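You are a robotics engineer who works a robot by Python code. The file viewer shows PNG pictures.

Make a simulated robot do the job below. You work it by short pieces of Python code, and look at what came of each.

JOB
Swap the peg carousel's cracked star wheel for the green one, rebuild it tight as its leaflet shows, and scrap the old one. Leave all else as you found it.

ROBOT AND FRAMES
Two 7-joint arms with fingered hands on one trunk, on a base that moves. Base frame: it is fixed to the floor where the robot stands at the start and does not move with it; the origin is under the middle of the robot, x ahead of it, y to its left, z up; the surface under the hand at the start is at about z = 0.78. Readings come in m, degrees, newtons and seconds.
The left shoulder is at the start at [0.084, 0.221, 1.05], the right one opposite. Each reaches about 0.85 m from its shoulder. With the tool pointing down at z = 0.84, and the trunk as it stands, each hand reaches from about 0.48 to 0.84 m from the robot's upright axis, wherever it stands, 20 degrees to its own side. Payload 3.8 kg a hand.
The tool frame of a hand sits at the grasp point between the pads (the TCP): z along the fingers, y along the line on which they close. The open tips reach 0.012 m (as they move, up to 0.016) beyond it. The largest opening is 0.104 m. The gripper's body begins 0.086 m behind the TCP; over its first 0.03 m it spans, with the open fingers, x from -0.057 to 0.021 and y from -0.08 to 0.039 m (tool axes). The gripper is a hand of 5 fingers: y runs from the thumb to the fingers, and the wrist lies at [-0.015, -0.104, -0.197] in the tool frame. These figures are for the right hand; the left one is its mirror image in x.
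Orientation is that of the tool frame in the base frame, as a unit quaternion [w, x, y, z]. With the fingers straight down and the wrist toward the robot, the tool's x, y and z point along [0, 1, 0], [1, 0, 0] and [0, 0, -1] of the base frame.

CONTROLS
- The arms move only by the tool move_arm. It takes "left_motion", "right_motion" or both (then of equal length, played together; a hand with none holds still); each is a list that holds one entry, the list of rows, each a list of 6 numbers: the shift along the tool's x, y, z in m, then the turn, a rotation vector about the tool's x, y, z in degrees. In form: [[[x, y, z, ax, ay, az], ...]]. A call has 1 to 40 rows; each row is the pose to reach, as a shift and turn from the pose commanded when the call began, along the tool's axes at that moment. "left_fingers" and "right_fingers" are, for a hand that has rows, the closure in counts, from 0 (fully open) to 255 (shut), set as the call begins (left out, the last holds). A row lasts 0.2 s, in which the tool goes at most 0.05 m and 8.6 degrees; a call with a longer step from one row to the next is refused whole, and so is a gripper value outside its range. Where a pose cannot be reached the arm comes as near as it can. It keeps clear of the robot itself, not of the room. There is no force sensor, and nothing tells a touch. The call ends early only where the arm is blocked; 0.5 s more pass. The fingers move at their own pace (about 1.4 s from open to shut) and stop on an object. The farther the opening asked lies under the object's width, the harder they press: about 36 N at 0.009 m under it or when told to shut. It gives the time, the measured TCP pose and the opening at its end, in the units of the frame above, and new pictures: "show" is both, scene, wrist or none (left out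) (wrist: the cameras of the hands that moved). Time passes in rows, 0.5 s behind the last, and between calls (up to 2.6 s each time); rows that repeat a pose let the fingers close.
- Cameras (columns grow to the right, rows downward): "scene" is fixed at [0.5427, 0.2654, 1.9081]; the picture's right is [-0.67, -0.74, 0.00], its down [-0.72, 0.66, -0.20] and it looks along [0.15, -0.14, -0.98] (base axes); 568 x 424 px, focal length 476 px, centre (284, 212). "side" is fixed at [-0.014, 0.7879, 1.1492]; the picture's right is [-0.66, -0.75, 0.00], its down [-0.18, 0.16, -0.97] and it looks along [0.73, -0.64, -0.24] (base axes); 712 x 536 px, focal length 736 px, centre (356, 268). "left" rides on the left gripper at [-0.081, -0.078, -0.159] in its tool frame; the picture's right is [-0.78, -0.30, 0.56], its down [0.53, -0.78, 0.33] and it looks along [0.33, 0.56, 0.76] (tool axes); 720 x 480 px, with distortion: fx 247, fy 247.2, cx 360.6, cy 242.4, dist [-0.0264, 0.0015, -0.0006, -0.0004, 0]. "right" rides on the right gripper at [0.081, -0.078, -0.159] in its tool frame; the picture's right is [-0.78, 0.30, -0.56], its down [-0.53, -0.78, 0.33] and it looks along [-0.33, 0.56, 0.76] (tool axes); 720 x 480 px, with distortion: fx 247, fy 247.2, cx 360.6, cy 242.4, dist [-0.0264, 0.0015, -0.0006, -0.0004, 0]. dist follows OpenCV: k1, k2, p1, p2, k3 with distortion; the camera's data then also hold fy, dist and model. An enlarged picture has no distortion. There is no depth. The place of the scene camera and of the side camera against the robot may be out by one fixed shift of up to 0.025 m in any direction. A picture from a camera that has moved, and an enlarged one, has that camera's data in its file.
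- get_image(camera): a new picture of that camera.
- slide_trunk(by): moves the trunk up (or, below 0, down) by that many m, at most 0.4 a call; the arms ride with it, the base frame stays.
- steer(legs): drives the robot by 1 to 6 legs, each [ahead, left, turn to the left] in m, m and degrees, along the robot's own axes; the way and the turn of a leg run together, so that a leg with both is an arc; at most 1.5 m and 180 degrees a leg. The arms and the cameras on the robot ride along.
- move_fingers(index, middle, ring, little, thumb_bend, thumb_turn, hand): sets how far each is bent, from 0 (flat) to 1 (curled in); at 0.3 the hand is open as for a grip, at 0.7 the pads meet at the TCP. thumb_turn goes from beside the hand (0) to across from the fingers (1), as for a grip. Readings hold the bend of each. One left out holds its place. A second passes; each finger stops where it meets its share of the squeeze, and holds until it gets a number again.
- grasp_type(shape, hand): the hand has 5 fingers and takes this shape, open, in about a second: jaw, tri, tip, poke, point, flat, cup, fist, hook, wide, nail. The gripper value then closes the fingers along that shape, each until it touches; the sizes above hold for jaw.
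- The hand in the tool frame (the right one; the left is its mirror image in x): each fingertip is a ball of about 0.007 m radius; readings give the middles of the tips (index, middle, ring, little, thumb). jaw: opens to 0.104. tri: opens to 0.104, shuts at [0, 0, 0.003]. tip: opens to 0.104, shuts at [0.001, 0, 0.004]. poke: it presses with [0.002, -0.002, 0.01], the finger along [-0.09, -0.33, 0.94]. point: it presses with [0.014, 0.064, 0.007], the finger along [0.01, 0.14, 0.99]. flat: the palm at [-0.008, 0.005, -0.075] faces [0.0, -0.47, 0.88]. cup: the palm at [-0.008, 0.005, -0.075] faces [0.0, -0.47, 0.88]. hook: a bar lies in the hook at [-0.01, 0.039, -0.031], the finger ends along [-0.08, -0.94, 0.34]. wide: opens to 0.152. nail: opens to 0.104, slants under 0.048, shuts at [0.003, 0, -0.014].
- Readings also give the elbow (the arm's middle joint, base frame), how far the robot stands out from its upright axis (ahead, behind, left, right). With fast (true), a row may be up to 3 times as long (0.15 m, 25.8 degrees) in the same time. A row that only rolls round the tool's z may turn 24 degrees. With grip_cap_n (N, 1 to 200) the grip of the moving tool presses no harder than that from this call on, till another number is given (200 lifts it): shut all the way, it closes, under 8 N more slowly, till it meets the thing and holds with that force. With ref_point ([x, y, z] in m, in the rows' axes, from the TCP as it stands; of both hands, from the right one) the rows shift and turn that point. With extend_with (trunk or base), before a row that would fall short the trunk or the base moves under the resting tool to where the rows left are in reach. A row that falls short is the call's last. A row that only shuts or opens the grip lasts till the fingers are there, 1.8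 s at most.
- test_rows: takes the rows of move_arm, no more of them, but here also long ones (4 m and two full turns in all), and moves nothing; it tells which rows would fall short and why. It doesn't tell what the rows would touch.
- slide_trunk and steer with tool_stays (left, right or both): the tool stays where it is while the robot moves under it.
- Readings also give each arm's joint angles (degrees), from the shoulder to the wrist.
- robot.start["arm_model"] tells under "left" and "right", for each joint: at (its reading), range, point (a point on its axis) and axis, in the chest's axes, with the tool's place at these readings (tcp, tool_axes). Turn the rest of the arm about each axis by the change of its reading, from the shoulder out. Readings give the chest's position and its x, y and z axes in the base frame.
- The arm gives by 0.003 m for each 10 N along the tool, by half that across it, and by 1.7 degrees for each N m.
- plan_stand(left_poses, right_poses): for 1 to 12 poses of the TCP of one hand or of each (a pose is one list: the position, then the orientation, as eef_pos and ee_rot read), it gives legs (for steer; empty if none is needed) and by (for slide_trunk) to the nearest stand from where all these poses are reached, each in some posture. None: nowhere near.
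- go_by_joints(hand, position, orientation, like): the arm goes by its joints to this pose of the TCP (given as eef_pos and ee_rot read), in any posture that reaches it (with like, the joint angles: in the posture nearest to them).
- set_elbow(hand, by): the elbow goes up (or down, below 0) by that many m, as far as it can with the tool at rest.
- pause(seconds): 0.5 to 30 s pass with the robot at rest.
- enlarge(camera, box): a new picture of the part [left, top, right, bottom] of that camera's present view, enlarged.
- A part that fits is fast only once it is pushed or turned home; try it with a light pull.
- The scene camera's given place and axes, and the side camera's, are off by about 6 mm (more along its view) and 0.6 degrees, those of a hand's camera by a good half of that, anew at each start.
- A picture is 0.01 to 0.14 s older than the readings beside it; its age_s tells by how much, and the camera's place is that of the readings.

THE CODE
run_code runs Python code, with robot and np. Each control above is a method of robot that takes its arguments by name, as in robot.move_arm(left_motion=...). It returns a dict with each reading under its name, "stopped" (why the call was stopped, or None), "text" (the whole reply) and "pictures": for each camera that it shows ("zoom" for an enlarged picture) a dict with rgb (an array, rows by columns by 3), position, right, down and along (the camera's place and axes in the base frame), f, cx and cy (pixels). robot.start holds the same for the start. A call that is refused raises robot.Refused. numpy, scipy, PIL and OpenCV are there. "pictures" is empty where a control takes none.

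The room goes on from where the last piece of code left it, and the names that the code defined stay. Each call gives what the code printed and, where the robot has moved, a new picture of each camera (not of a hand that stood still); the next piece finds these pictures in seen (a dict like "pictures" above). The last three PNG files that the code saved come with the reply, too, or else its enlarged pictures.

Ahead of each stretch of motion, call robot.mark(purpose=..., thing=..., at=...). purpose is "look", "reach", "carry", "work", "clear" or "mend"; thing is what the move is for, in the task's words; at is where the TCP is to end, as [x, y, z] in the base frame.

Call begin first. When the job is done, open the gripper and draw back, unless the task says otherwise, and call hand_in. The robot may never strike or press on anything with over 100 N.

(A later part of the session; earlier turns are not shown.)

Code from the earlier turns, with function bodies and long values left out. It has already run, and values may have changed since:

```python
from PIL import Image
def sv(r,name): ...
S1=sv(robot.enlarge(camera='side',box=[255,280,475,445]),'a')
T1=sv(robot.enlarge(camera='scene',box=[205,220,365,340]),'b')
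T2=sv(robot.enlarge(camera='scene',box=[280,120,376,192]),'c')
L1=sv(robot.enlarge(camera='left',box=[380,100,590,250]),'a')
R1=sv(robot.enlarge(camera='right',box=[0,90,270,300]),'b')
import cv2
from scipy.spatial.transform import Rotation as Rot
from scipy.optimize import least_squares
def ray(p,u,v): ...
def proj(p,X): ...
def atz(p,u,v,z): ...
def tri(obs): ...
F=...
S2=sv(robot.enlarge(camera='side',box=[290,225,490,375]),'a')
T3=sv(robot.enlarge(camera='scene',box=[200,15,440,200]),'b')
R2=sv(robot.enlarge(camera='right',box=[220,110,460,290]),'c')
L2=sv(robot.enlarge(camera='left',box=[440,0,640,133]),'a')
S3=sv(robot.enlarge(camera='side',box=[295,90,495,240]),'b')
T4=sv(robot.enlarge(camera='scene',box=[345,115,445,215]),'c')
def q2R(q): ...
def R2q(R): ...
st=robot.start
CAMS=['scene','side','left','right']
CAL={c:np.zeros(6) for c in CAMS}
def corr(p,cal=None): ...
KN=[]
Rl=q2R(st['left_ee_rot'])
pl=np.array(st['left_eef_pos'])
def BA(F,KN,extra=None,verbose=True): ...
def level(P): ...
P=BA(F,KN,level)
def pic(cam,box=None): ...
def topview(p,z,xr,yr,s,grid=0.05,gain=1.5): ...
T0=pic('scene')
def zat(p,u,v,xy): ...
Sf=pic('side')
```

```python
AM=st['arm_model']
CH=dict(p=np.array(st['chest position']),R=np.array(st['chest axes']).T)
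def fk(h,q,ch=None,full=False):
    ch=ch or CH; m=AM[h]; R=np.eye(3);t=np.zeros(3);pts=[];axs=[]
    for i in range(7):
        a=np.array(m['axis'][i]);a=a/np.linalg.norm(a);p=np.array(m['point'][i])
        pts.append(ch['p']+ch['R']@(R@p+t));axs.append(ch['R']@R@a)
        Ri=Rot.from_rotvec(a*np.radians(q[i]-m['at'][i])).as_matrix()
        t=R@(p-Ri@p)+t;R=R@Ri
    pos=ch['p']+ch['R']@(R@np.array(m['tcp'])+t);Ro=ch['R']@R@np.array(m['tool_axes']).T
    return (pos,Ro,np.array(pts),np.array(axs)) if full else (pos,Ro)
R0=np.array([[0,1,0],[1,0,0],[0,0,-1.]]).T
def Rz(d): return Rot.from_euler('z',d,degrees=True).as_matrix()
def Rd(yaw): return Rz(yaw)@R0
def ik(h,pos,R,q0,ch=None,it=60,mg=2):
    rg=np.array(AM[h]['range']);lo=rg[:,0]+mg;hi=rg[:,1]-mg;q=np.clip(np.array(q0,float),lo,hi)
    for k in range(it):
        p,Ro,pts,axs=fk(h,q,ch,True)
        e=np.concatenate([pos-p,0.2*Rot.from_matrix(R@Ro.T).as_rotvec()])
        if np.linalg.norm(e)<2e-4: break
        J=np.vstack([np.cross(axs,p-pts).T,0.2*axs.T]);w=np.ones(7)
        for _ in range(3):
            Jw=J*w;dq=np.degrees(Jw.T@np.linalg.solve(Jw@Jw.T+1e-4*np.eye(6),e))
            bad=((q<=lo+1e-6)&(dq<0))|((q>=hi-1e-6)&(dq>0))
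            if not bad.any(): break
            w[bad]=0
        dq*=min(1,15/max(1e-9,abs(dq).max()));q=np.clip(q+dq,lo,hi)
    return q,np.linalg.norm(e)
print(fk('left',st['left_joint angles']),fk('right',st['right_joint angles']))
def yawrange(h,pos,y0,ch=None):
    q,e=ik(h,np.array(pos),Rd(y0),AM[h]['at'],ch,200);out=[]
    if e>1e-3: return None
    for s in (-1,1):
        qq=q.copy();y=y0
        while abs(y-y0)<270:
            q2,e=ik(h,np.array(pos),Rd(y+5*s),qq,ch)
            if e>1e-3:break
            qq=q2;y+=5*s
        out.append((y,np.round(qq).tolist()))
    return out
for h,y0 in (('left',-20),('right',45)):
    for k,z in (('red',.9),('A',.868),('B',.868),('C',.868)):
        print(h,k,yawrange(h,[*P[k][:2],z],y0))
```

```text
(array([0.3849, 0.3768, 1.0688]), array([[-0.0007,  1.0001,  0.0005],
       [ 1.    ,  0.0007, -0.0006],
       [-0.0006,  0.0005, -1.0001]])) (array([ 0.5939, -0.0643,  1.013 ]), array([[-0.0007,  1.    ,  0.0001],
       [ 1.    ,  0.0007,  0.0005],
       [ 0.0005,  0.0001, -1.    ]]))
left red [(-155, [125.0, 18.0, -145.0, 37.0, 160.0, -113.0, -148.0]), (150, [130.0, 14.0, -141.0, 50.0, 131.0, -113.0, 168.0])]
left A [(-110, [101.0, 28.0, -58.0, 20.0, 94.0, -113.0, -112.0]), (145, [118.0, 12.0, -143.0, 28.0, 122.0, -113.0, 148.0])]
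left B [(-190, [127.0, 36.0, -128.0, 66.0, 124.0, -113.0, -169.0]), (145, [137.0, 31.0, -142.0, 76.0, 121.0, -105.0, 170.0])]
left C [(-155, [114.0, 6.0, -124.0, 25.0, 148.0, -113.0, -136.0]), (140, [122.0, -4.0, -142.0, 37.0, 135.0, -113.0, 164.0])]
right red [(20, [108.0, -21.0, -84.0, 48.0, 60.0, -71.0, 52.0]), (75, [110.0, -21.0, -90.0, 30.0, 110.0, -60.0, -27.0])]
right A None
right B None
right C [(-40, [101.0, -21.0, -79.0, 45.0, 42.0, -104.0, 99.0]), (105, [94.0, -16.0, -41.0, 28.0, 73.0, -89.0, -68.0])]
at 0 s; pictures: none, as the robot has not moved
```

```python
from scipy.spatial.transform import Slerp
CMD={h:[np.array(st[h+'_eef_pos'],float),R0.copy()] for h in ('left','right')}
LAST=dict(st); LOG=[]
def rows_of(h,poses):
    p0,Rc=CMD[h]
    return [[*map(float,Rc.T@(np.array(p)-p0)),*map(float,Rot.from_matrix(Rc.T@R).as_rotvec(degrees=True))] for p,R in poses]
def yaw_of(R): return float(np.degrees(np.arctan2(R[1,1],R[0,1])))
def tips(h,r=None):
    r=r or LAST; return np.array(r[h+'_eef_pos'])+np.array(r[h+'_fingertips'])@q2R(r[h+'_ee_rot']).T
def upd(r):
    LAST.update({k:v for k,v in r.items() if k!='pictures'}); LOG.append({k:v for k,v in r.items() if k not in('pictures','text')})
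    CH['p']=np.array(LAST['chest position']);CH['R']=np.array(LAST['chest axes']).T
def rep(h,ft=True):
    p=np.array(LAST[h+'_eef_pos']);R=q2R(LAST[h+'_ee_rot'])
    print(h,'t',LAST['time_s'],'stop',LAST['stopped'],'pos',p,'yaw %.1f'%yaw_of(R),'err mm',np.round((p-CMD[h][0])*1000,1),'rot err',np.round(Rot.from_matrix(R@CMD[h][1].T).as_rotvec(degrees=True),1),'gap',LAST[h+'_finger_gap'])
    if ft: print('   tips',np.round(np.array(LAST[h+'_fingertips'])*1000,1).tolist(),'bend',LAST[h+'_bend'],'q',LAST[h+'_joint angles'])
def send(h,poses,f=None,quiet=False,**kw):
    a={h+'_motion':[rows_of(h,poses)]}
    if f is not None: a[h+'_fingers']=int(f)
    r=robot.move_arm(**a,**kw); upd(r)
    CMD[h]=[np.array(poses[-1][0],float),poses[-1][1].copy()]
    if r['stopped']: print('STOPPED',r['text'])
    if not quiet: rep(h)
    return r
def plan(h,wps,v=0.04,w=7.5,rad=0.03,vend=0.008,vstart=0.012,acc=0.012):
    """wps: list of (pos,R or yaw[,vmax]); rounded corners, eased speed"""
    Ps=[CMD[h][0]];Rs=[CMD[h][1]];Vs=[]
    for x in wps:
        Ps.append(np.array(x[0],float));Rs.append(Rd(x[1]) if np.isscalar(x[1]) else x[1]);Vs.append(x[2] if len(x)>2 else v)
    Ps=np.array(Ps);n=len(Ps)-1
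    sl=Slerp(np.arange(n+1),Rot.from_matrix(np.array(Rs)))
    L=np.maximum(np.linalg.norm(np.diff(Ps,axis=0),axis=1),1e-9)
    u=np.linspace(0,n,400*n+1);pp=np.stack([np.interp(u,np.arange(n+1),Ps[:,i]) for i in range(3)],1)
    for i in range(1,n):
        r_=min(rad,0.45*L[i-1],0.45*L[i]);a=r_/L[i-1];b=r_/L[i]
        A=Ps[i]+(Ps[i-1]-Ps[i])*a;B=Ps[i]+(Ps[i+1]-Ps[i])*b
        m=(u>i-a)&(u<i+b);t=np.where(u[m]<i,0.5*(u[m]-i+a)/a,0.5+0.5*(u[m]-i)/b)[:,None]
        pp[m]=(1-t)**2*A+2*t*(1-t)*Ps[i]+t**2*B
    RR=sl(u);ds=np.linalg.norm(np.diff(pp,axis=0),axis=1);da=np.degrees((RR[:-1].inv()*RR[1:]).magnitude())
    vm=np.array(Vs)[np.minimum(u[:-1].astype(int),n-1)].astype(float)
    vm[0]=min(vm[0],vstart);vm[-1]=min(vm[-1],vend)
    for i in range(1,len(vm)): vm[i]=min(vm[i],np.sqrt(vm[i-1]**2+2*acc*ds[i]))
    for i in range(len(vm)-2,-1,-1): vm[i]=min(vm[i],np.sqrt(vm[i+1]**2+2*acc*ds[i]))
    T=np.concatenate([[0],np.cumsum(np.maximum(ds/vm,da/w)+1e-9)]);N=max(1,int(np.ceil(T[-1]-1e-4)))
    uu=np.interp(np.arange(1,N+1)*T[-1]/N,T,u);uu[-1]=n
    return [(np.array([np.interp(x,u,pp[:,i]) for i in range(3)]),sl(x).as_matrix()) for x in uu]
def go(h,wps,f=None,hold=0,quiet=False,kw={},**pk):
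    ps=plan(h,wps,**pk);ps+= [ps[-1]]*hold
    while ps:
        r=send(h,ps[:40],f,quiet=quiet or len(ps)>40,**kw);ps=ps[40:]
        if r['stopped']: break
    return r
def test(h,poses):
    r=robot.test_rows(**{h+'_motion':[rows_of(h,poses)]}); print(r['text'])
for k,z in (('red',.9),('A',.868),('B',.868),('C',.868)):
    p=np.array([*P[k][:2],z]);print(k)
    test('left',[(p+[0,0,.05],Rd(0)),(p,Rd(0))]+[(p,Rd(y)) for y in (-30,-60,-90,-60,-30,0,30,60,90,120)])
q=st['left_joint angles']
for y in (0,-30,-60,-90,-60,-30,0,30,60,90,120):
    q,e=ik('left',P['red'],Rd(y),q,it=200);print(y,np.round(q),fk('left',q,full=True)[2][3])
```

```text
red
left hand would fall short: row 12 (row 12: joint 2, 6 at its end (1 is at the shoulder); short by 0.001 m and 19.0 degrees; another posture of the arm reaches the last pose; with extend_with the robot looks for a place from which the rows are in reach)
left fingertips at the last pose, as now bent (base frame): [[0.562, 0.308, 0.897], [0.547, 0.301, 0.896], [0.531, 0.293, 0.9], [0.52, 0.283, 0.919], [0.615, 0.204, 0.898]]
A
left hand would fall short: row 12 (row 12: joint 1, 2, 6 at its end (1 is at the shoulder); short by 0.002 m and 8.0 degrees; another posture of the arm reaches the last pose; with extend_with the robot looks for a place from which the rows are in reach)
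left fingertips at the last pose, as now bent (base frame): [[0.598, 0.383, 0.865], [0.583, 0.375, 0.864], [0.568, 0.367, 0.868], [0.556, 0.357, 0.887], [0.651, 0.278, 0.866]]
B
every row is in reach
left fingertips at the last pose, as now bent (base frame): [[0.509, 0.372, 0.865], [0.494, 0.365, 0.864], [0.479, 0.357, 0.868], [0.467, 0.347, 0.887], [0.563, 0.268, 0.866]]
C
left hand would fall short: row 10, 11, 12 (row 10: joint 1, 2 at its end (1 is at the shoulder); short by 0.001 m and 15.0 degrees; another posture of the arm reaches the last pose; with extend_with the robot looks for a place from which the rows are in reach)
left fingertips at the last pose, as now bent (base frame): [[0.576, 0.194, 0.865], [0.56, 0.186, 0.864], [0.545, 0.179, 0.868], [0.534, 0.169, 0.887], [0.629, 0.09, 0.866]]
0 [ 65.  53. -33. 111.  51. -90.  36.] [0.2463 0.4439 0.9483]
-30 [ 65.  55. -30. 103.  71. -81.   2.] [0.239  0.4509 0.9525]
-60 [ 70.  50. -30.  89.  87. -88. -33.] [0.2622 0.4345 0.955 ]
-90 [  79.   42.  -35.   72.   94. -103.  -64.] [0.3011 0.4022 0.9699]
-60 [ 70.  50. -31.  89.  87. -88. -33.] [0.2615 0.4361 0.9573]
-30 [ 66.  56. -32. 103.  72. -80.   2.] [0.2372 0.4548 0.9592]
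0 [ 68.  55. -37. 111.  53. -88.  37.] [0.2443 0.4499 0.959 ]
30 [  73.   47.  -42.  110.   38. -106.   65.] [0.2763 0.4217 0.9544]
60 [ 100.   47.  -76.  101.   52. -113.  103.] [0.3057 0.4136 1.0378]
90 [ 122.   37. -105.   86.   77. -113.  133.] [0.3277 0.372  1.1146]
120 [ 129.   25. -122.   68.  102. -113.  153.] [0.3431 0.3209 1.1458]
at 0 s; pictures: scene, side
```

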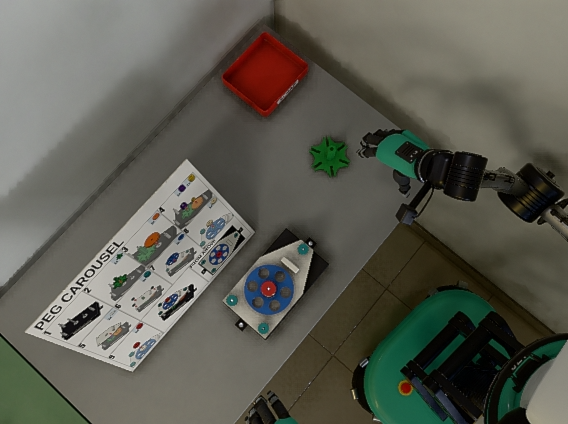

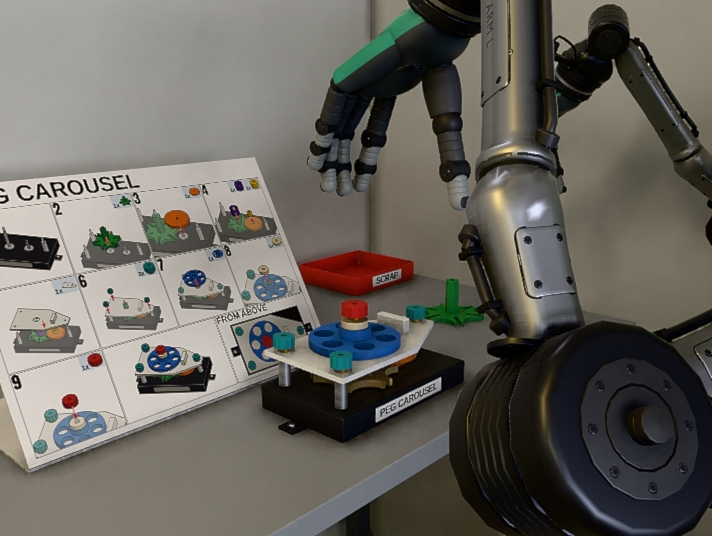

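```python
for dz,dx,pit in ((0,0,15),(0.1,-0.01,12),(0.16,-0.02,10)):
    ch=dict(p=CH['p']+[dx,0,dz],R=Rot.from_euler('y',pit,degrees=True).as_matrix())
    for k,z in (('red',.9),('A',.868),('C',.868)):
        q=st['left_joint angles'];o=[]
        for y in (0,-30,-60,-90,-105,-60,-30,0,30,60,75,90):
            q,e=ik('left',np.array([*P[k][:2],z]),Rd(y),q,ch,it=200)
            if y in(-105,0,60,90):o.append((y,round(e*1000),int(q[3]),int(q[5]),np.round(fk('left',q,ch,full=True)[2][3],2).tolist()))
        print(dz,k,o[1:])
```

```text
0 red [(-105, 0, 62, -111, [0.32, 0.38, 0.98]), (0, 0, 110, -87, [0.24, 0.45, 0.96]), (60, 0, 100, -112, [0.31, 0.41, 1.04]), (90, 0, 86, -112, [0.33, 0.37, 1.11])]
0 A [(-105, 0, 29, -113, [0.35, 0.35, 1.02]), (0, 0, 98, -77, [0.23, 0.46, 0.96]), (60, 0, 92, -111, [0.29, 0.4, 0.95]), (90, 0, 76, -112, [0.32, 0.39, 1.05])]
0 C [(-105, 0, 64, -100, [0.34, 0.34, 0.97]), (0, 0, 107, -89, [0.3, 0.39, 0.95]), (60, 0, 90, -112, [0.36, 0.33, 1.04]), (90, 0, 73, -112, [0.37, 0.28, 1.1])]
0.1 red [(-105, 0, 58, -104, [0.3, 0.37, 1.05]), (0, 0, 108, -78, [0.21, 0.44, 1.01]), (60, 0, 98, -112, [0.28, 0.38, 1.01]), (90, 0, 83, -113, [0.33, 0.37, 1.12])]
0.1 A [(-105, 5, 5, -103, [0.35, 0.31, 1.12]), (0, 108, 4, -72, [0.36, 0.29, 1.13]), (60, 90, 4, -85, [0.37, 0.22, 1.12]), (90, 55, 4, -96, [0.37, 0.21, 1.12])]
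0.1 C [(-105, 0, 57, -92, [0.32, 0.33, 1.04]), (0, 0, 102, -79, [0.27, 0.38, 1.0]), (60, 0, 85, -112, [0.32, 0.31, 1.02]), (90, 0, 67, -112, [0.36, 0.27, 1.1])]
0.16 red [(-105, 0, 49, -99, [0.3, 0.35, 1.09]), (0, 0, 102, -72, [0.19, 0.42, 1.04]), (60, 0, 92, -107, [0.25, 0.33, 1.01]), (90, 0, 76, -112, [0.26, 0.19, 1.0])]
0.16 A [(-105, 22, 8, -97, [0.34, 0.31, 1.15]), (0, 94, 4, -62, [0.35, 0.29, 1.16]), (60, 75, 4, -77, [0.35, 0.21, 1.15]), (90, 40, 4, -88, [0.35, 0.21, 1.15])]
0.16 C [(-105, 0, 45, -88, [0.32, 0.3, 1.09]), (0, 0, 96, -72, [0.24, 0.36, 1.03]), (60, 0, 78, -107, [0.28, 0.26, 1.02]), (90, 0, 58, -112, [0.28, 0.15, 1.02])]
at 0 s; pictures: none, as the robot has not moved
```

```python
robot.mark(purpose='reach',thing='red nut of the peg carousel',at=[*map(float,P['red'][:2]),0.90])
r=robot.grasp_type(shape='tri',hand='left');upd(r);rep('left')
r=go('left',[([0.55,0.275,1.0],-25),([*P['red'][:2],0.945],-45)],f=115)
print(r['text'])
```

```text
left t 0.9 stop None pos [0.384  0.3757 1.0682] yaw 0.0 err mm [0. 0. 0.] rot err [0. 0. 0.] gap 0.1017
   tips [[-8.2, 57.7, 3.1], [9.0, 59.4, 3.7], [24.8, -7.3, -49.5], [37.1, -7.9, -55.9], [-0.2, -58.1, 2.2]] bend [0.31, 0.3, 0.92, 0.92, 0.3, 0.97] q [39.3, 71.8, 31.5, 125.6, 85.2, -114.7, 27.5]
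left t 3.5 stop None pos [0.5856 0.2549 0.9443] yaw -44.8 err mm [ 0.1  0.3 -0.7] rot err [-0.1 -0.   0.2] gap 0.0563
   tips [[-9.1, 36.1, 4.1], [9.6, 34.4, 3.3], [25.3, -6.7, -54.1], [35.7, -7.9, -61.3], [0.0, -36.9, 3.1]] bend [0.48, 0.48, 0.95, 0.96, 0.49, 1.0] q [-25.0, 123.2, 40.0, 95.0, 130.2, -48.7, -26.4]
time_s: 3.5
left_eef_pos: [0.5856, 0.2549, 0.9443]
left_ee_rot: [0.001, 0.923, 0.384, 0.0]
left_finger_gap: 0.0563
left_shape: tri
left_bend: [0.48, 0.48, 0.95, 0.96, 0.49, 1.0]
left_fingertips: [[-0.0091, 0.0361, 0.0041], [0.0096, 0.0344, 0.0033], [0.0253, -0.0067, -0.0541], [0.0357, -0.0079, -0.0613], [0.0, -0.0369, 0.0031]]
left_joint angles: [-25.0, 123.2, 40.0, 95.0, 130.2, -48.7, -26.4]
left_elbow: [0.2171, 0.4547, 1.1702]
right_eef_pos: [0.5942, -0.0646, 1.0128]
right_ee_rot: [0.0, 0.707, 0.707, 0.001]
right_finger_gap: 0.1039
right_shape: jaw
right_bend: [0.3, 0.3, 0.3, 0.3, 0.3, 0.97]
right_fingertips: [[0.0061, 0.0578, 0.0029], [-0.0108, 0.0591, 0.0042], [-0.0274, 0.0589, 0.0005], [-0.0427, 0.0568, -0.019], [0.0004, -0.0585, 0.0022]]
right_joint angles: [84.4, 12.1, -35.0, 96.3, 29.9, -115.2, 39.9]
right_elbow: [0.3612, -0.2661, 0.9708]
left joints allow a turn about the tool's z of: [80.0, -140.0]
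trunk travel left (down, up): [-0.139, 0.317]
robot x, y, heading: [0.0036, -0.0002, 0.1]
stands out: [0.67, 0.32, 0.532, 0.336]
chest position: [0.0451, 0.0004, 1.0582]
chest axes: [[0.9655, 0.0, -0.2602], [0.0, 1.0, -0.0001], [0.2602, 0.0001, 0.9655]]
at 4 s; pictures: scene, left, side
```

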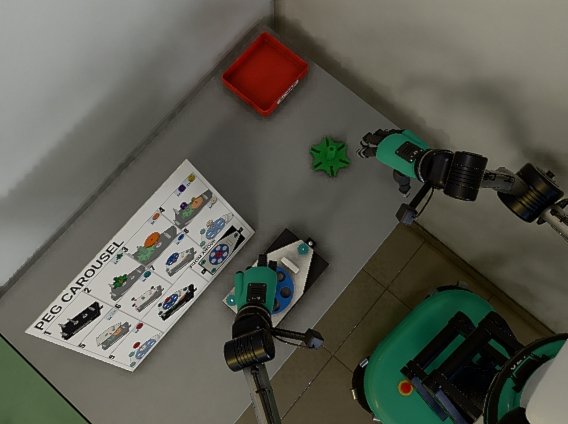

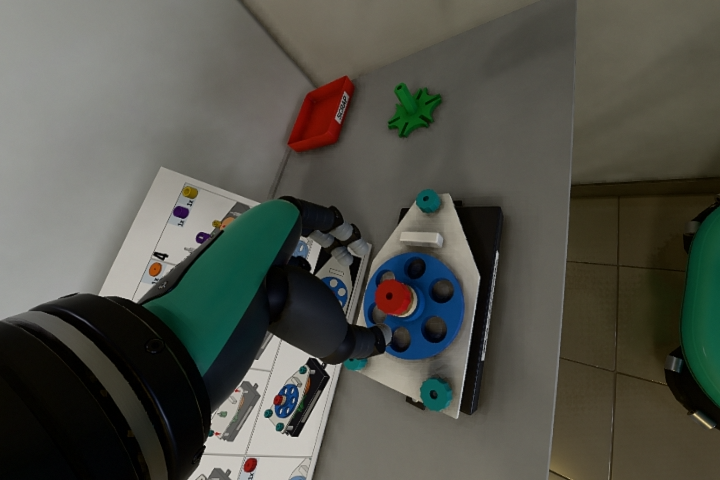

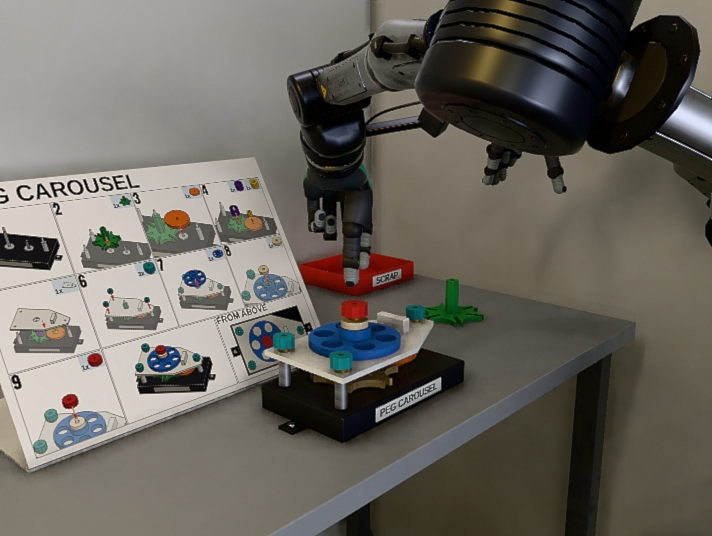

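```python
def save(p,n,gain=1.0,marks=None):
    im=np.clip(p['rgb'].astype(float)*gain,0,255).astype(np.uint8).copy()
    if marks is not None:
        for X in marks:
            u,v=proj(corr(p),X); cv2.drawMarker(im,(int(round(u-.5)),int(round(v-.5))),(255,255,0),cv2.MARKER_CROSS,9,1)
    Image.fromarray(im).save(n+'.png')
L3=pic('left',[290,275,515,425]);save(L3,'a',1.3)
L4=pic('left',[300,175,525,325]);save(L4,'b',1.3)
S4=pic('side',[295,220,415,335]);save(S4,'c',1.3)
for nm,p in (('L3',L3),('L4',L4)):
    print(nm,{k:np.round(proj(corr(p),P[k]),1).tolist() for k in ('A','B','C','red','plNL','plMn','plRn','plRf','bNR','tabR','cl1','cl2')})
print(proj(corr(S4),tips('left')))
```

```text
L3 {'A': [199.2, 259.1], 'B': [456.7, 377.1], 'C': [429.2, -239.2], 'red': [316.5, 66.5], 'plNL': [531.1, 451.9], 'plMn': [602.7, 6.6], 'plRn': [499.8, -255.7], 'plRf': [409.5, -249.9], 'bNR': [663.5, -216.5], 'tabR': [509.2, -217.5], 'cl1': [606.0, 267.5], 'cl2': [654.0, -78.0]}
L4 {'A': [166.4, 582.3], 'B': [427.6, 701.9], 'C': [399.7, 76.9], 'red': [285.4, 386.9], 'plNL': [503.1, 777.8], 'plMn': [575.6, 326.1], 'plRn': [471.2, 60.1], 'plRf': [379.8, 66.0], 'bNR': [637.4, 99.9], 'tabR': [480.8, 98.9], 'cl1': [579.0, 590.8], 'cl2': [627.7, 240.3]}
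[[397.3992 206.9962]
 [323.4047 204.3676]
 [242.711   11.4995]
 [198.3321 -17.9076]
 [339.4466 278.4095]]
at 4 s; pictures: a.png, b.png, c.png
```

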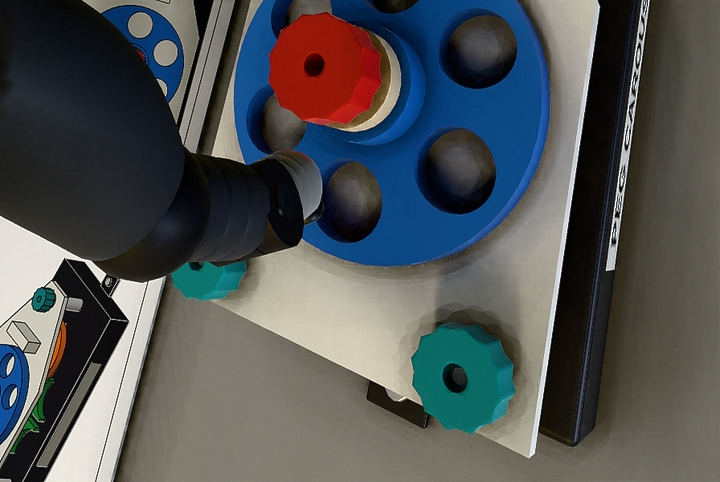

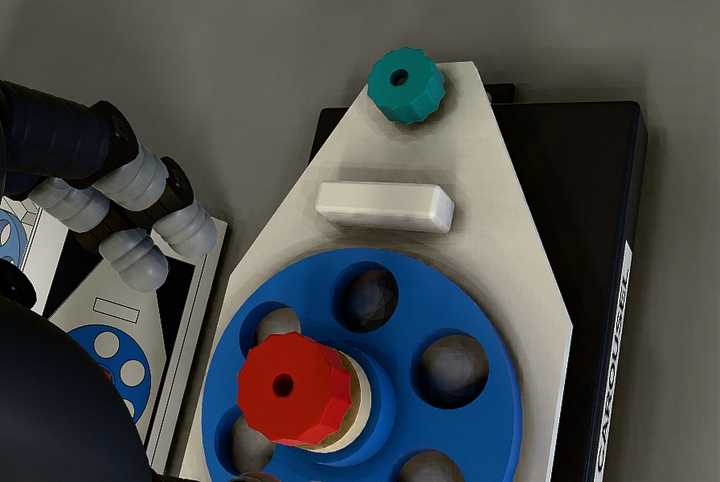

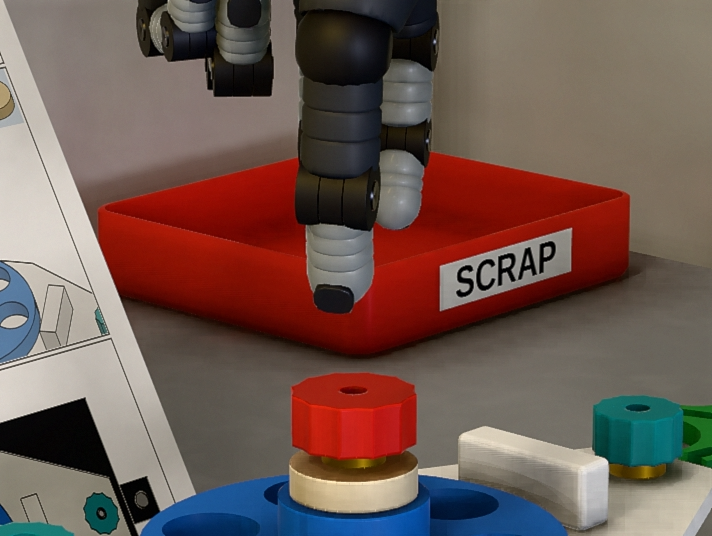

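```python
F['B']+=[(L3,455,375)];F['red']+=[(L3,314,65),(L4,283,385),(S4,353,390)];F['C']+=[(L4,399,77),(S4,638,408)]
F['plNL']+=[(L3,531,457)];F['plMn']+=[(L4,573,325)];F['plRn']+=[(L4,471,61)];F['bNR']+=[(L4,638,101)];F['cl1']+=[(L3,606,269)];F['cl2']+=[(L4,626,240)]
tp=tips('left');KN+=[(S4,399,204,tp[0],3.0),(S4,340,280,tp[4],3.0)]
P=BA(F,KN,level,verbose=False)
for k in ('A','B','C','red','green','plNL'):print(k,P[k])
pr=np.array([*P['red'][:2],P['red'][2]-0.0025])
r=go('left',[(pr+[0,0,0.018],-95),(pr,-110)],f=135,rad=0.01)
robot.mark(purpose='reach',thing='red nut',at=pr.tolist())
r=send('left',[(pr,Rd(-110))],f=255,grip_cap_n=20)
def circ(h='left',r=None):
    t=tips(h,r)[[0,1,4]];A=2*(t[1:,:2]-t[0,:2]);b=(t[1:,:2]**2).sum(1)-(t[0,:2]**2).sum();c=np.linalg.solve(A,b)
    return np.array([*c,t[:,2].mean()]),np.linalg.norm(t[0,:2]-c)
print(circ())
save(pic('side',[295,270,415,360]),'a',1.3);save(pic('left',[280,200,440,307]),'b',1.3)
```

```text
A [0.622  0.3289 0.8715]
B [0.5334 0.3182 0.8715]
C [0.5993 0.1404 0.8715]
red [0.5859 0.2545 0.9025]
green [ 0.7283 -0.0736  0.8432]
plNL [0.5143 0.331  0.8535]
left t 5.9 stop None pos [0.5861 0.2541 0.8994] yaw -109.8 err mm [ 0.2 -0.4 -0.6] rot err [-0.2 -0.1  0.2] gap 0.0492
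   tips [[-9.2, 32.3, 4.2], [8.2, 31.9, 2.1], [25.3, -6.7, -54.1], [35.7, -7.9, -61.3], [-0.1, -31.8, 3.1]] bend [0.51, 0.51, 0.95, 0.96, 0.5, 1.0] q [-53.9, 138.8, 59.1, 59.5, 148.9, -89.4, -99.1]
left t 7.8 stop None pos [0.5865 0.254  0.8991] yaw -110.1 err mm [ 0.6 -0.5 -0.9] rot err [-0.3  0.2 -0.1] gap 0.0244
   tips [[-8.7, 18.3, 3.5], [9.1, 18.3, 2.7], [25.9, -6.0, -60.8], [36.0, -6.5, -65.7], [-0.5, -19.9, 2.3]] bend [0.61, 0.61, 0.98, 0.99, 0.6, 1.0] q [-54.1, 139.1, 59.1, 59.0, 149.0, -89.8, -99.5]
(array([0.5866, 0.2537, 0.8963]), np.float64(0.02014453925036848))
at 8 s; pictures: scene, left, side, a.png, b.png
```

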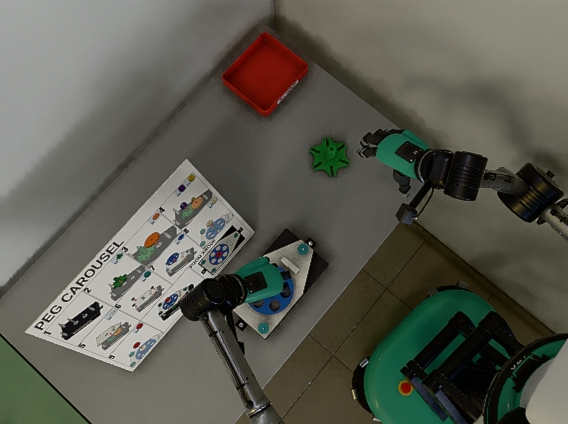

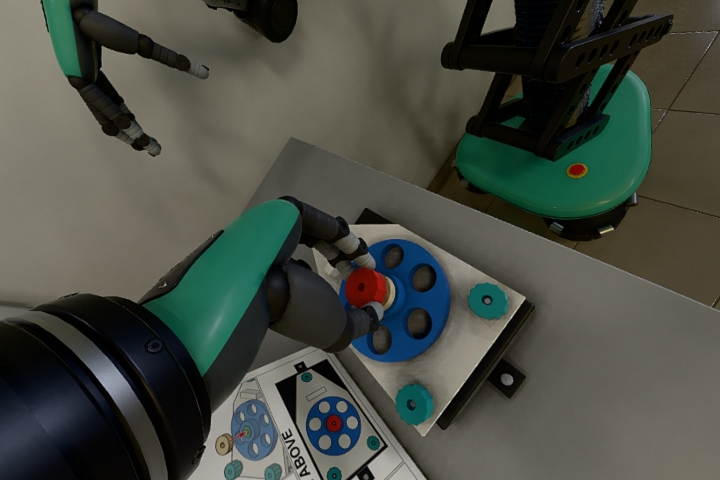

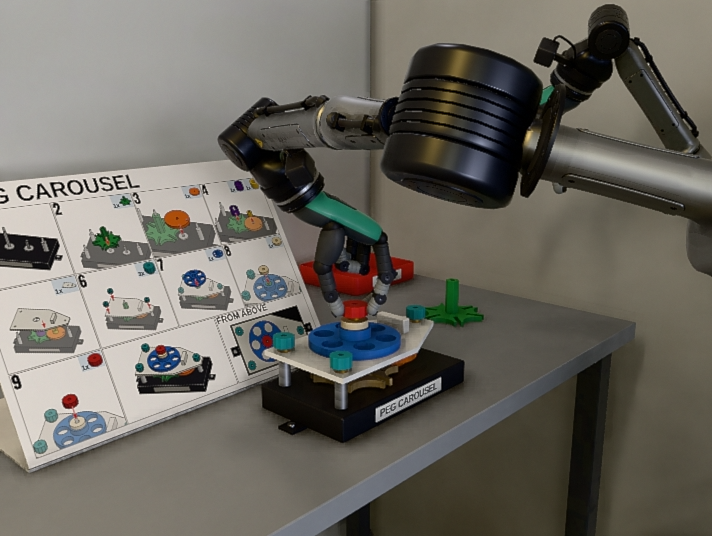

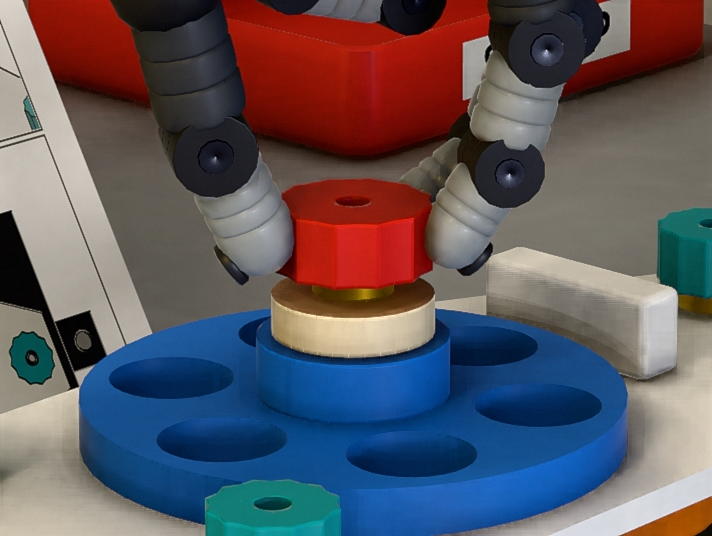

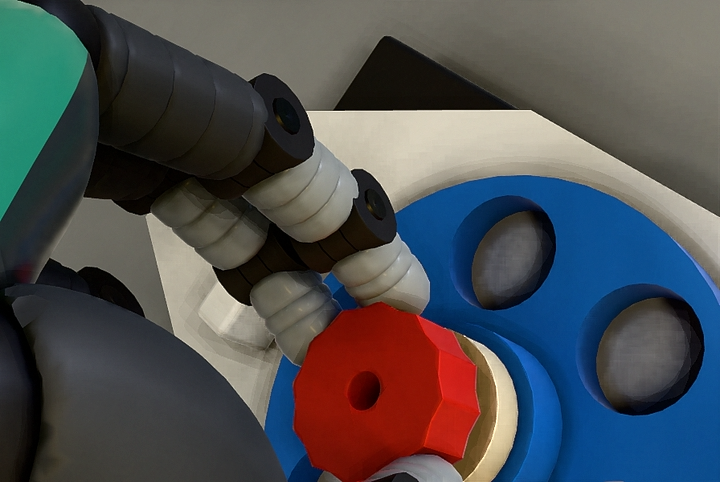

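```python
def roll(h,y1,step=20,first=(6,12),f=None,quiet=False,**kw):
    p,R=CMD[h];y0=yaw_of(R);D=y1-y0;s=np.sign(D);a=[];t=0
    for x in first:
        if t+x<abs(D)-1: t+=x;a.append(t)
    rem=abs(D)-t; last=min(10,rem/2) if rem>step else 0
    n=int(np.ceil((rem-last)/step));a+=list(t+(rem-last)*np.arange(1,n+1)/n)
    if last:a.append(abs(D))
    return send(h,[(p,Rz(s*x)@R) for x in a],f,quiet=quiet,**kw)
Lg0=pic('left',[305,235,425,335]);Sg0=pic('side',[295,270,415,360])
robot.mark(purpose='work',thing='unscrew the red nut',at=pr.tolist())
r=roll('left',70)
print(circ())
Lg1=pic('left',[305,235,425,335]);Sg1=pic('side',[295,270,415,360])
save(Sg1,'a',1.3);save(Lg0,'b',1.3);save(Lg1,'c',1.3)
```

```text
left t 10.7 stop None pos [0.5874 0.2536 0.8995] yaw 69.7 err mm [ 1.5 -0.9 -0.5] rot err [-0.1 -0.3 -0.3] gap 0.0232
   tips [[-8.1, 17.3, 2.7], [8.9, 18.9, 2.5], [25.1, -4.2, -65.5], [36.8, -5.8, -70.6], [0.3, -20.2, 1.4]] bend [0.62, 0.63, 1.0, 1.0, 0.59, 1.0] q [-36.0, 146.6, 46.1, 96.6, 88.0, -87.4, 121.6]
(array([0.5854, 0.2542, 0.8973]), np.float64(0.020178964329609406))
at 11 s; pictures: scene, left, side, a.png, b.png, c.png
```

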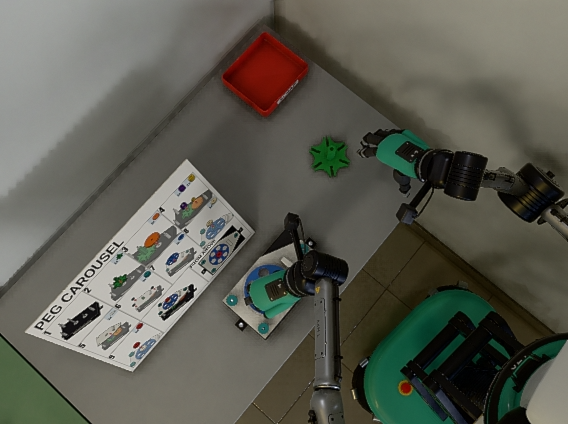

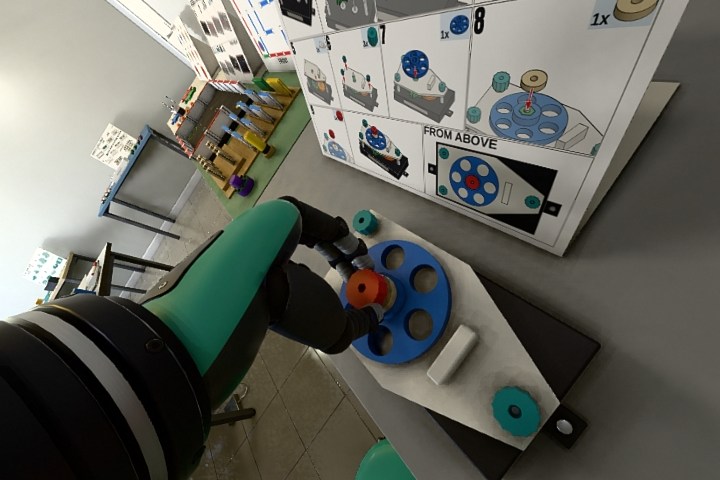

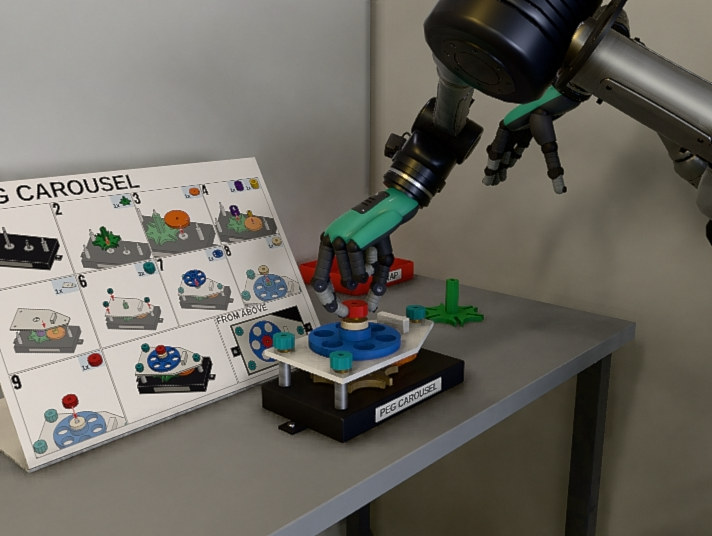

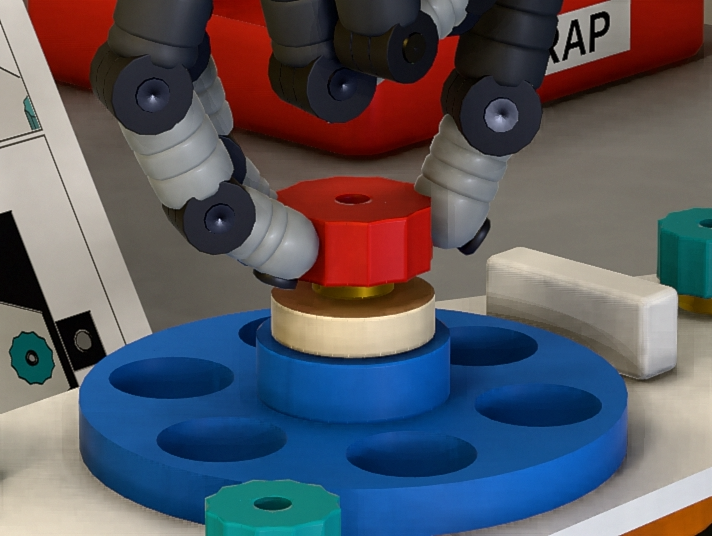

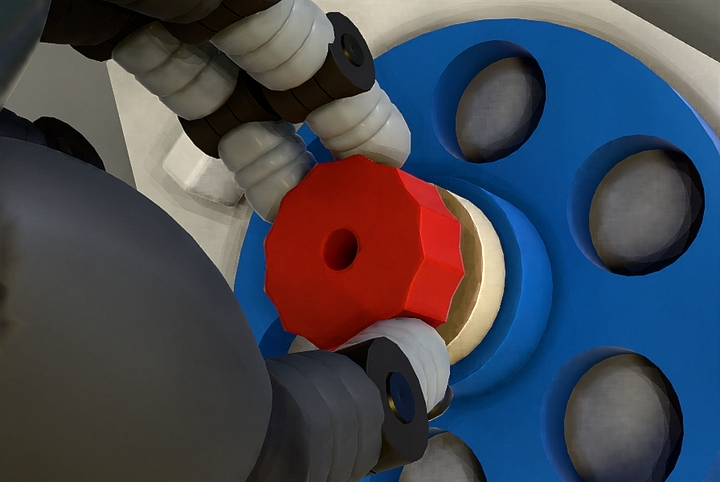

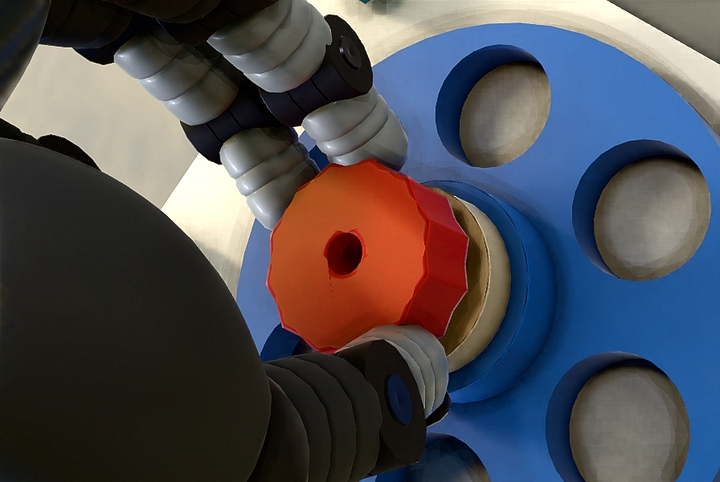

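```python
def hole_track(p,ref,uv,hw=(22,12),sr=(14,70)):
    g=lambda q:q['rgb'].astype(np.float32)
    u,v=map(int,uv);T=g(ref)[v-hw[1]:v+hw[1],u-hw[0]:u+hw[0]]
    v0=max(0,v-hw[1]-sr[1]);I=g(p)[v0:v+hw[1]+20,u-hw[0]-sr[0]:u+hw[0]+sr[0]]
    m=cv2.matchTemplate(I,T,cv2.TM_CCOEFF_NORMED);j,i=np.unravel_index(m.argmax(),m.shape)
    def sub(a,b,c): return 0.5*(a-c)/(a-2*b+c)
    dj=sub(*m[j-1:j+2,i]) if 0<j<m.shape[0]-1 else 0; di=sub(*m[j,i-1:i+2]) if 0<i<m.shape[1]-1 else 0
    return i+di-sr[0],j+dj+v0-(v-hw[1]),float(m.max())
def rise(box,ref,X):
    p=pic('side',box);uv=proj(corr(ref),X);du,dv,s=hole_track(p,ref,uv)
    k=(proj(corr(ref),X+[0,0,.001])-uv)[1]
    return round(dv/k,2),round(du,1),round(s,2),p
def stroke(h,c,ya,yb,fo,cap=20,dz=0.0,step=22):
    """let go, wind back to ya at point c, grip, turn to yb"""
    p,R=CMD[h];y0=yaw_of(R);D=ya-y0;s=np.sign(D)
    ps=[(p,R),(np.array(c),Rz(s*8)@R)]
    n=int(np.ceil((abs(D)-18)/23.5));ps+=[(np.array(c),Rz(s*(8+(abs(D)-18)*i/n))@R) for i in range(1,n+1)]+[(np.array(c),Rd(ya))]
    r=send(h,ps,fo,quiet=True)
    if r['stopped']: return r
    D=yb-ya;s=np.sign(D);c2=np.array(c)+[0,0,dz]
    n=int(np.ceil((abs(D)-18)/step))
    ps=[(np.array(c),Rd(ya)),(c2,Rd(ya+s*8))]+[(c2,Rd(ya+s*(8+(abs(D)-18)*i/n))) for i in range(1,n+1)]+[(c2,Rd(yb))]
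    return send(h,ps,255,grip_cap_n=cap)
bR=[295,270,415,360]
print(rise(bR,Sg0,P['red'])[:3]); print(LAST['text'].split('left joints')[1][:60])
cr=np.array([0.5859,0.2541,0.9008])
for i in range(2):
    r=stroke('left',cr+[0,0,0.0005*i],-110,70,160,dz=0.0012)
    x=rise(bR,Sg0,P['red']);print(x[:3],circ())
save(x[3],'a',1.3);save(pic('left',[305,235,425,335]),'b',1.3)
```

```text
(np.float64(0.47), np.float64(0.1), 0.86)
 allow a turn about the tool's z of: [200.0, -30.0]
trunk tr
left t 17.6 stop None pos [0.587  0.254  0.9029] yaw 69.9 err mm [ 1.1 -0.1  0.9] rot err [ 0.2 -0.  -0.1] gap 0.0203
   tips [[-9.9, 16.6, 3.9], [9.1, 17.5, 4.2], [25.8, -4.7, -65.0], [37.0, -5.6, -70.1], [0.5, -20.0, 3.6]] bend [0.62, 0.62, 1.0, 1.0, 0.61, 1.0] q [-41.9, 142.6, 55.3, 96.3, 82.4, -94.1, 120.6]
(np.float64(0.97), np.float64(0.2), 0.87) (array([0.5865, 0.2539, 0.899 ]), np.float64(0.019755564048550403))
left t 24.3 stop None pos [0.5869 0.2528 0.9021] yaw 69.8 err mm [ 1.  -1.3 -0.4] rot err [ 0.2 -0.4 -0.2] gap 0.0207
   tips [[-10.0, 16.5, 3.9], [7.5, 18.1, 4.1], [24.3, -4.8, -65.2], [36.9, -6.0, -71.3], [-1.5, -20.0, 2.7]] bend [0.62, 0.62, 1.0, 1.0, 0.61, 1.0] q [-41.0, 143.0, 53.7, 96.6, 83.0, -92.7, 121.1]
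(np.float64(1.44), np.float64(0.2), 0.88) (array([0.5865, 0.2526, 0.8986]), np.float64(0.019763689791112093))
at 24 s; pictures: scene, side, a.png, b.png
```

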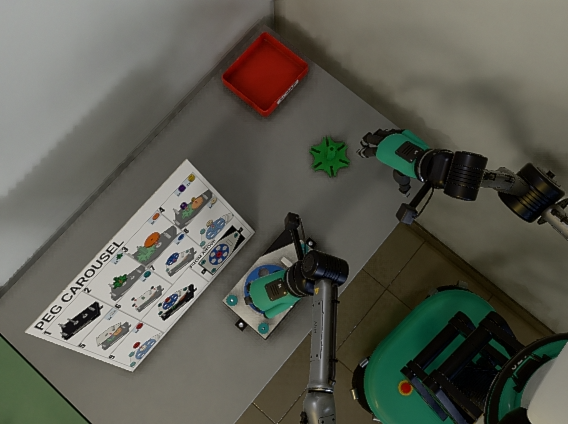

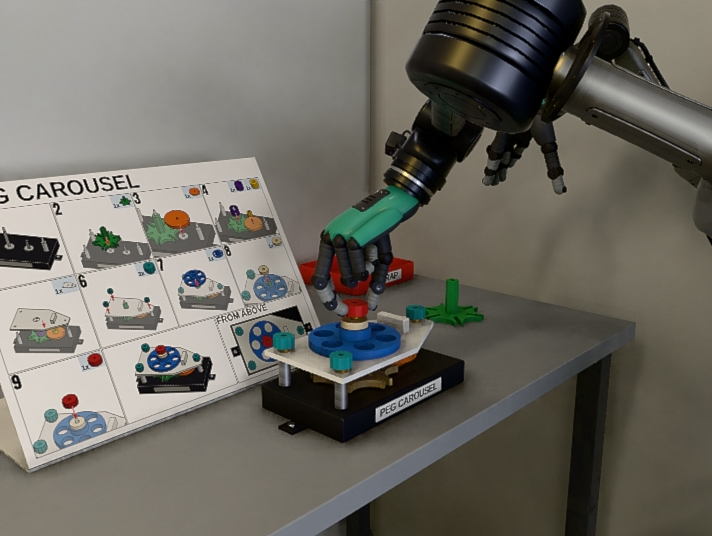

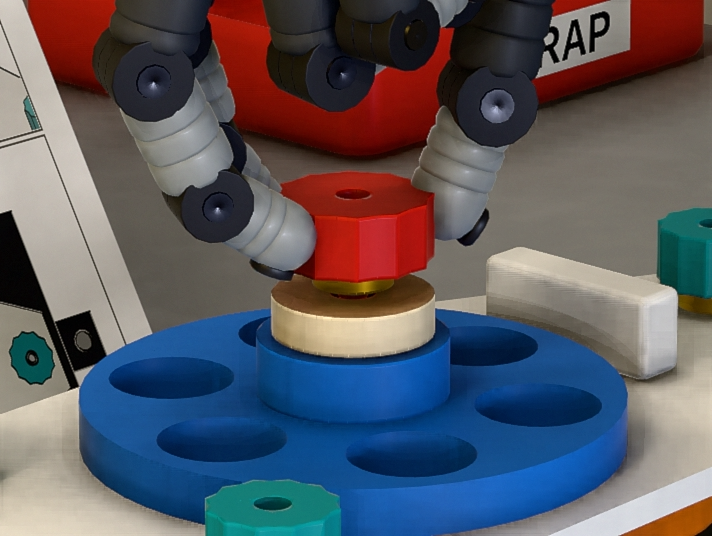

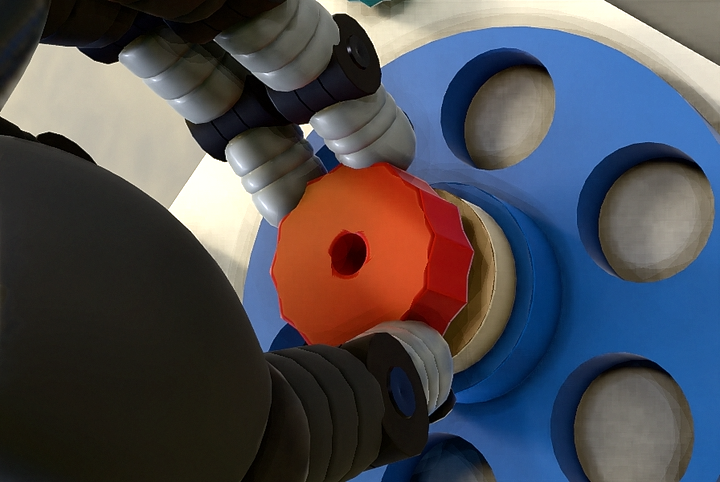

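```python
h_now=1.44;HIST={'red':[0.47,0.97,1.44]}
test('left',[(cr,Rd(y)) for y in (30,-30,-90,-120,-60,0,60,85)])
for i in range(4):
    r=stroke('left',cr+[0,0,h_now/1000],-120,82,160,dz=0.0022)
    x=rise(bR,Sg0,P['red']);print(x[:3]);d=x[0]-h_now;h_now=x[0];HIST['red'].append(h_now)
    if r['stopped'] or not 0.4<d<0.72: break
save(x[3],'a',1.3);save(pic('left',[305,235,425,335]),'b',1.3)
```

```text
left hand would fall short: row 4, 5 (row 4: joint 2, 6 at its end (1 is at the shoulder); short by 0.002 m and 138.0 degrees; another posture of the arm reaches the last pose; with extend_with the robot looks for a place from which the rows are in reach)
left fingertips at the last pose, as now bent (base frame): [[0.597, 0.271, 0.897], [0.58, 0.273, 0.897], [0.561, 0.252, 0.966], [0.549, 0.252, 0.972], [0.585, 0.235, 0.898]]
left t 31.6 stop None pos [0.5862 0.2543 0.9022] yaw 82.0 err mm [ 0.3  0.2 -2.2] rot err [-0.  -0.1 -0. ] gap 0.0205
   tips [[-9.3, 17.3, 3.7], [8.6, 17.8, 4.0], [25.0, -3.7, -66.5], [37.6, -5.0, -70.5], [0.3, -20.5, 3.4]] bend [0.62, 0.61, 1.0, 1.0, 0.61, 1.0] q [-43.5, 146.4, 55.7, 90.1, 87.5, -99.2, 128.7]
(np.float64(2.01), np.float64(0.0), 0.94)
left t 39.0 stop None pos [0.5876 0.2537 0.9042] yaw 82.1 err mm [ 1.7 -0.4 -0.8] rot err [ 0.3 -0.   0.1] gap 0.0214
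   tips [[-8.2, 16.8, 3.5], [9.6, 18.1, 2.9], [24.4, -3.8, -65.6], [37.8, -4.9, -70.0], [-0.4, -20.4, 2.8]] bend [0.62, 0.62, 1.0, 1.0, 0.6, 1.0] q [-43.4, 146.9, 54.9, 90.0, 87.8, -98.7, 128.8]
(np.float64(2.57), np.float64(0.2), 0.85)
left t 46.0 stop None pos [0.5874 0.2543 0.9048] yaw 82.2 err mm [ 1.5  0.2 -0.8] rot err [ 0.2 -0.4  0.2] gap 0.0214
   tips [[-9.5, 17.4, 3.5], [8.7, 19.1, 2.5], [25.8, -3.6, -65.9], [36.4, -6.4, -70.3], [0.0, -20.3, 3.1]] bend [0.62, 0.61, 1.0, 1.0, 0.6, 1.0] q [-43.9, 146.4, 56.2, 90.1, 87.0, -99.6, 128.9]
(np.float64(3.09), np.float64(-0.0), 0.9)
left t 53.4 stop None pos [0.5878 0.2544 0.9051] yaw 82.2 err mm [ 1.9  0.3 -1. ] rot err [ 0.2 -0.2  0.2] gap 0.0213
   tips [[-9.7, 16.1, 4.3], [8.6, 18.4, 2.8], [25.0, -4.1, -66.3], [37.2, -6.3, -69.5], [0.2, -20.1, 3.2]] bend [0.63, 0.62, 1.0, 1.0, 0.6, 1.0] q [-43.3, 146.9, 54.9, 90.1, 87.7, -98.7, 129.2]
(np.float64(3.66), np.float64(-0.0), 0.94)
at 53 s; pictures: scene, left, side, a.png, b.png
```

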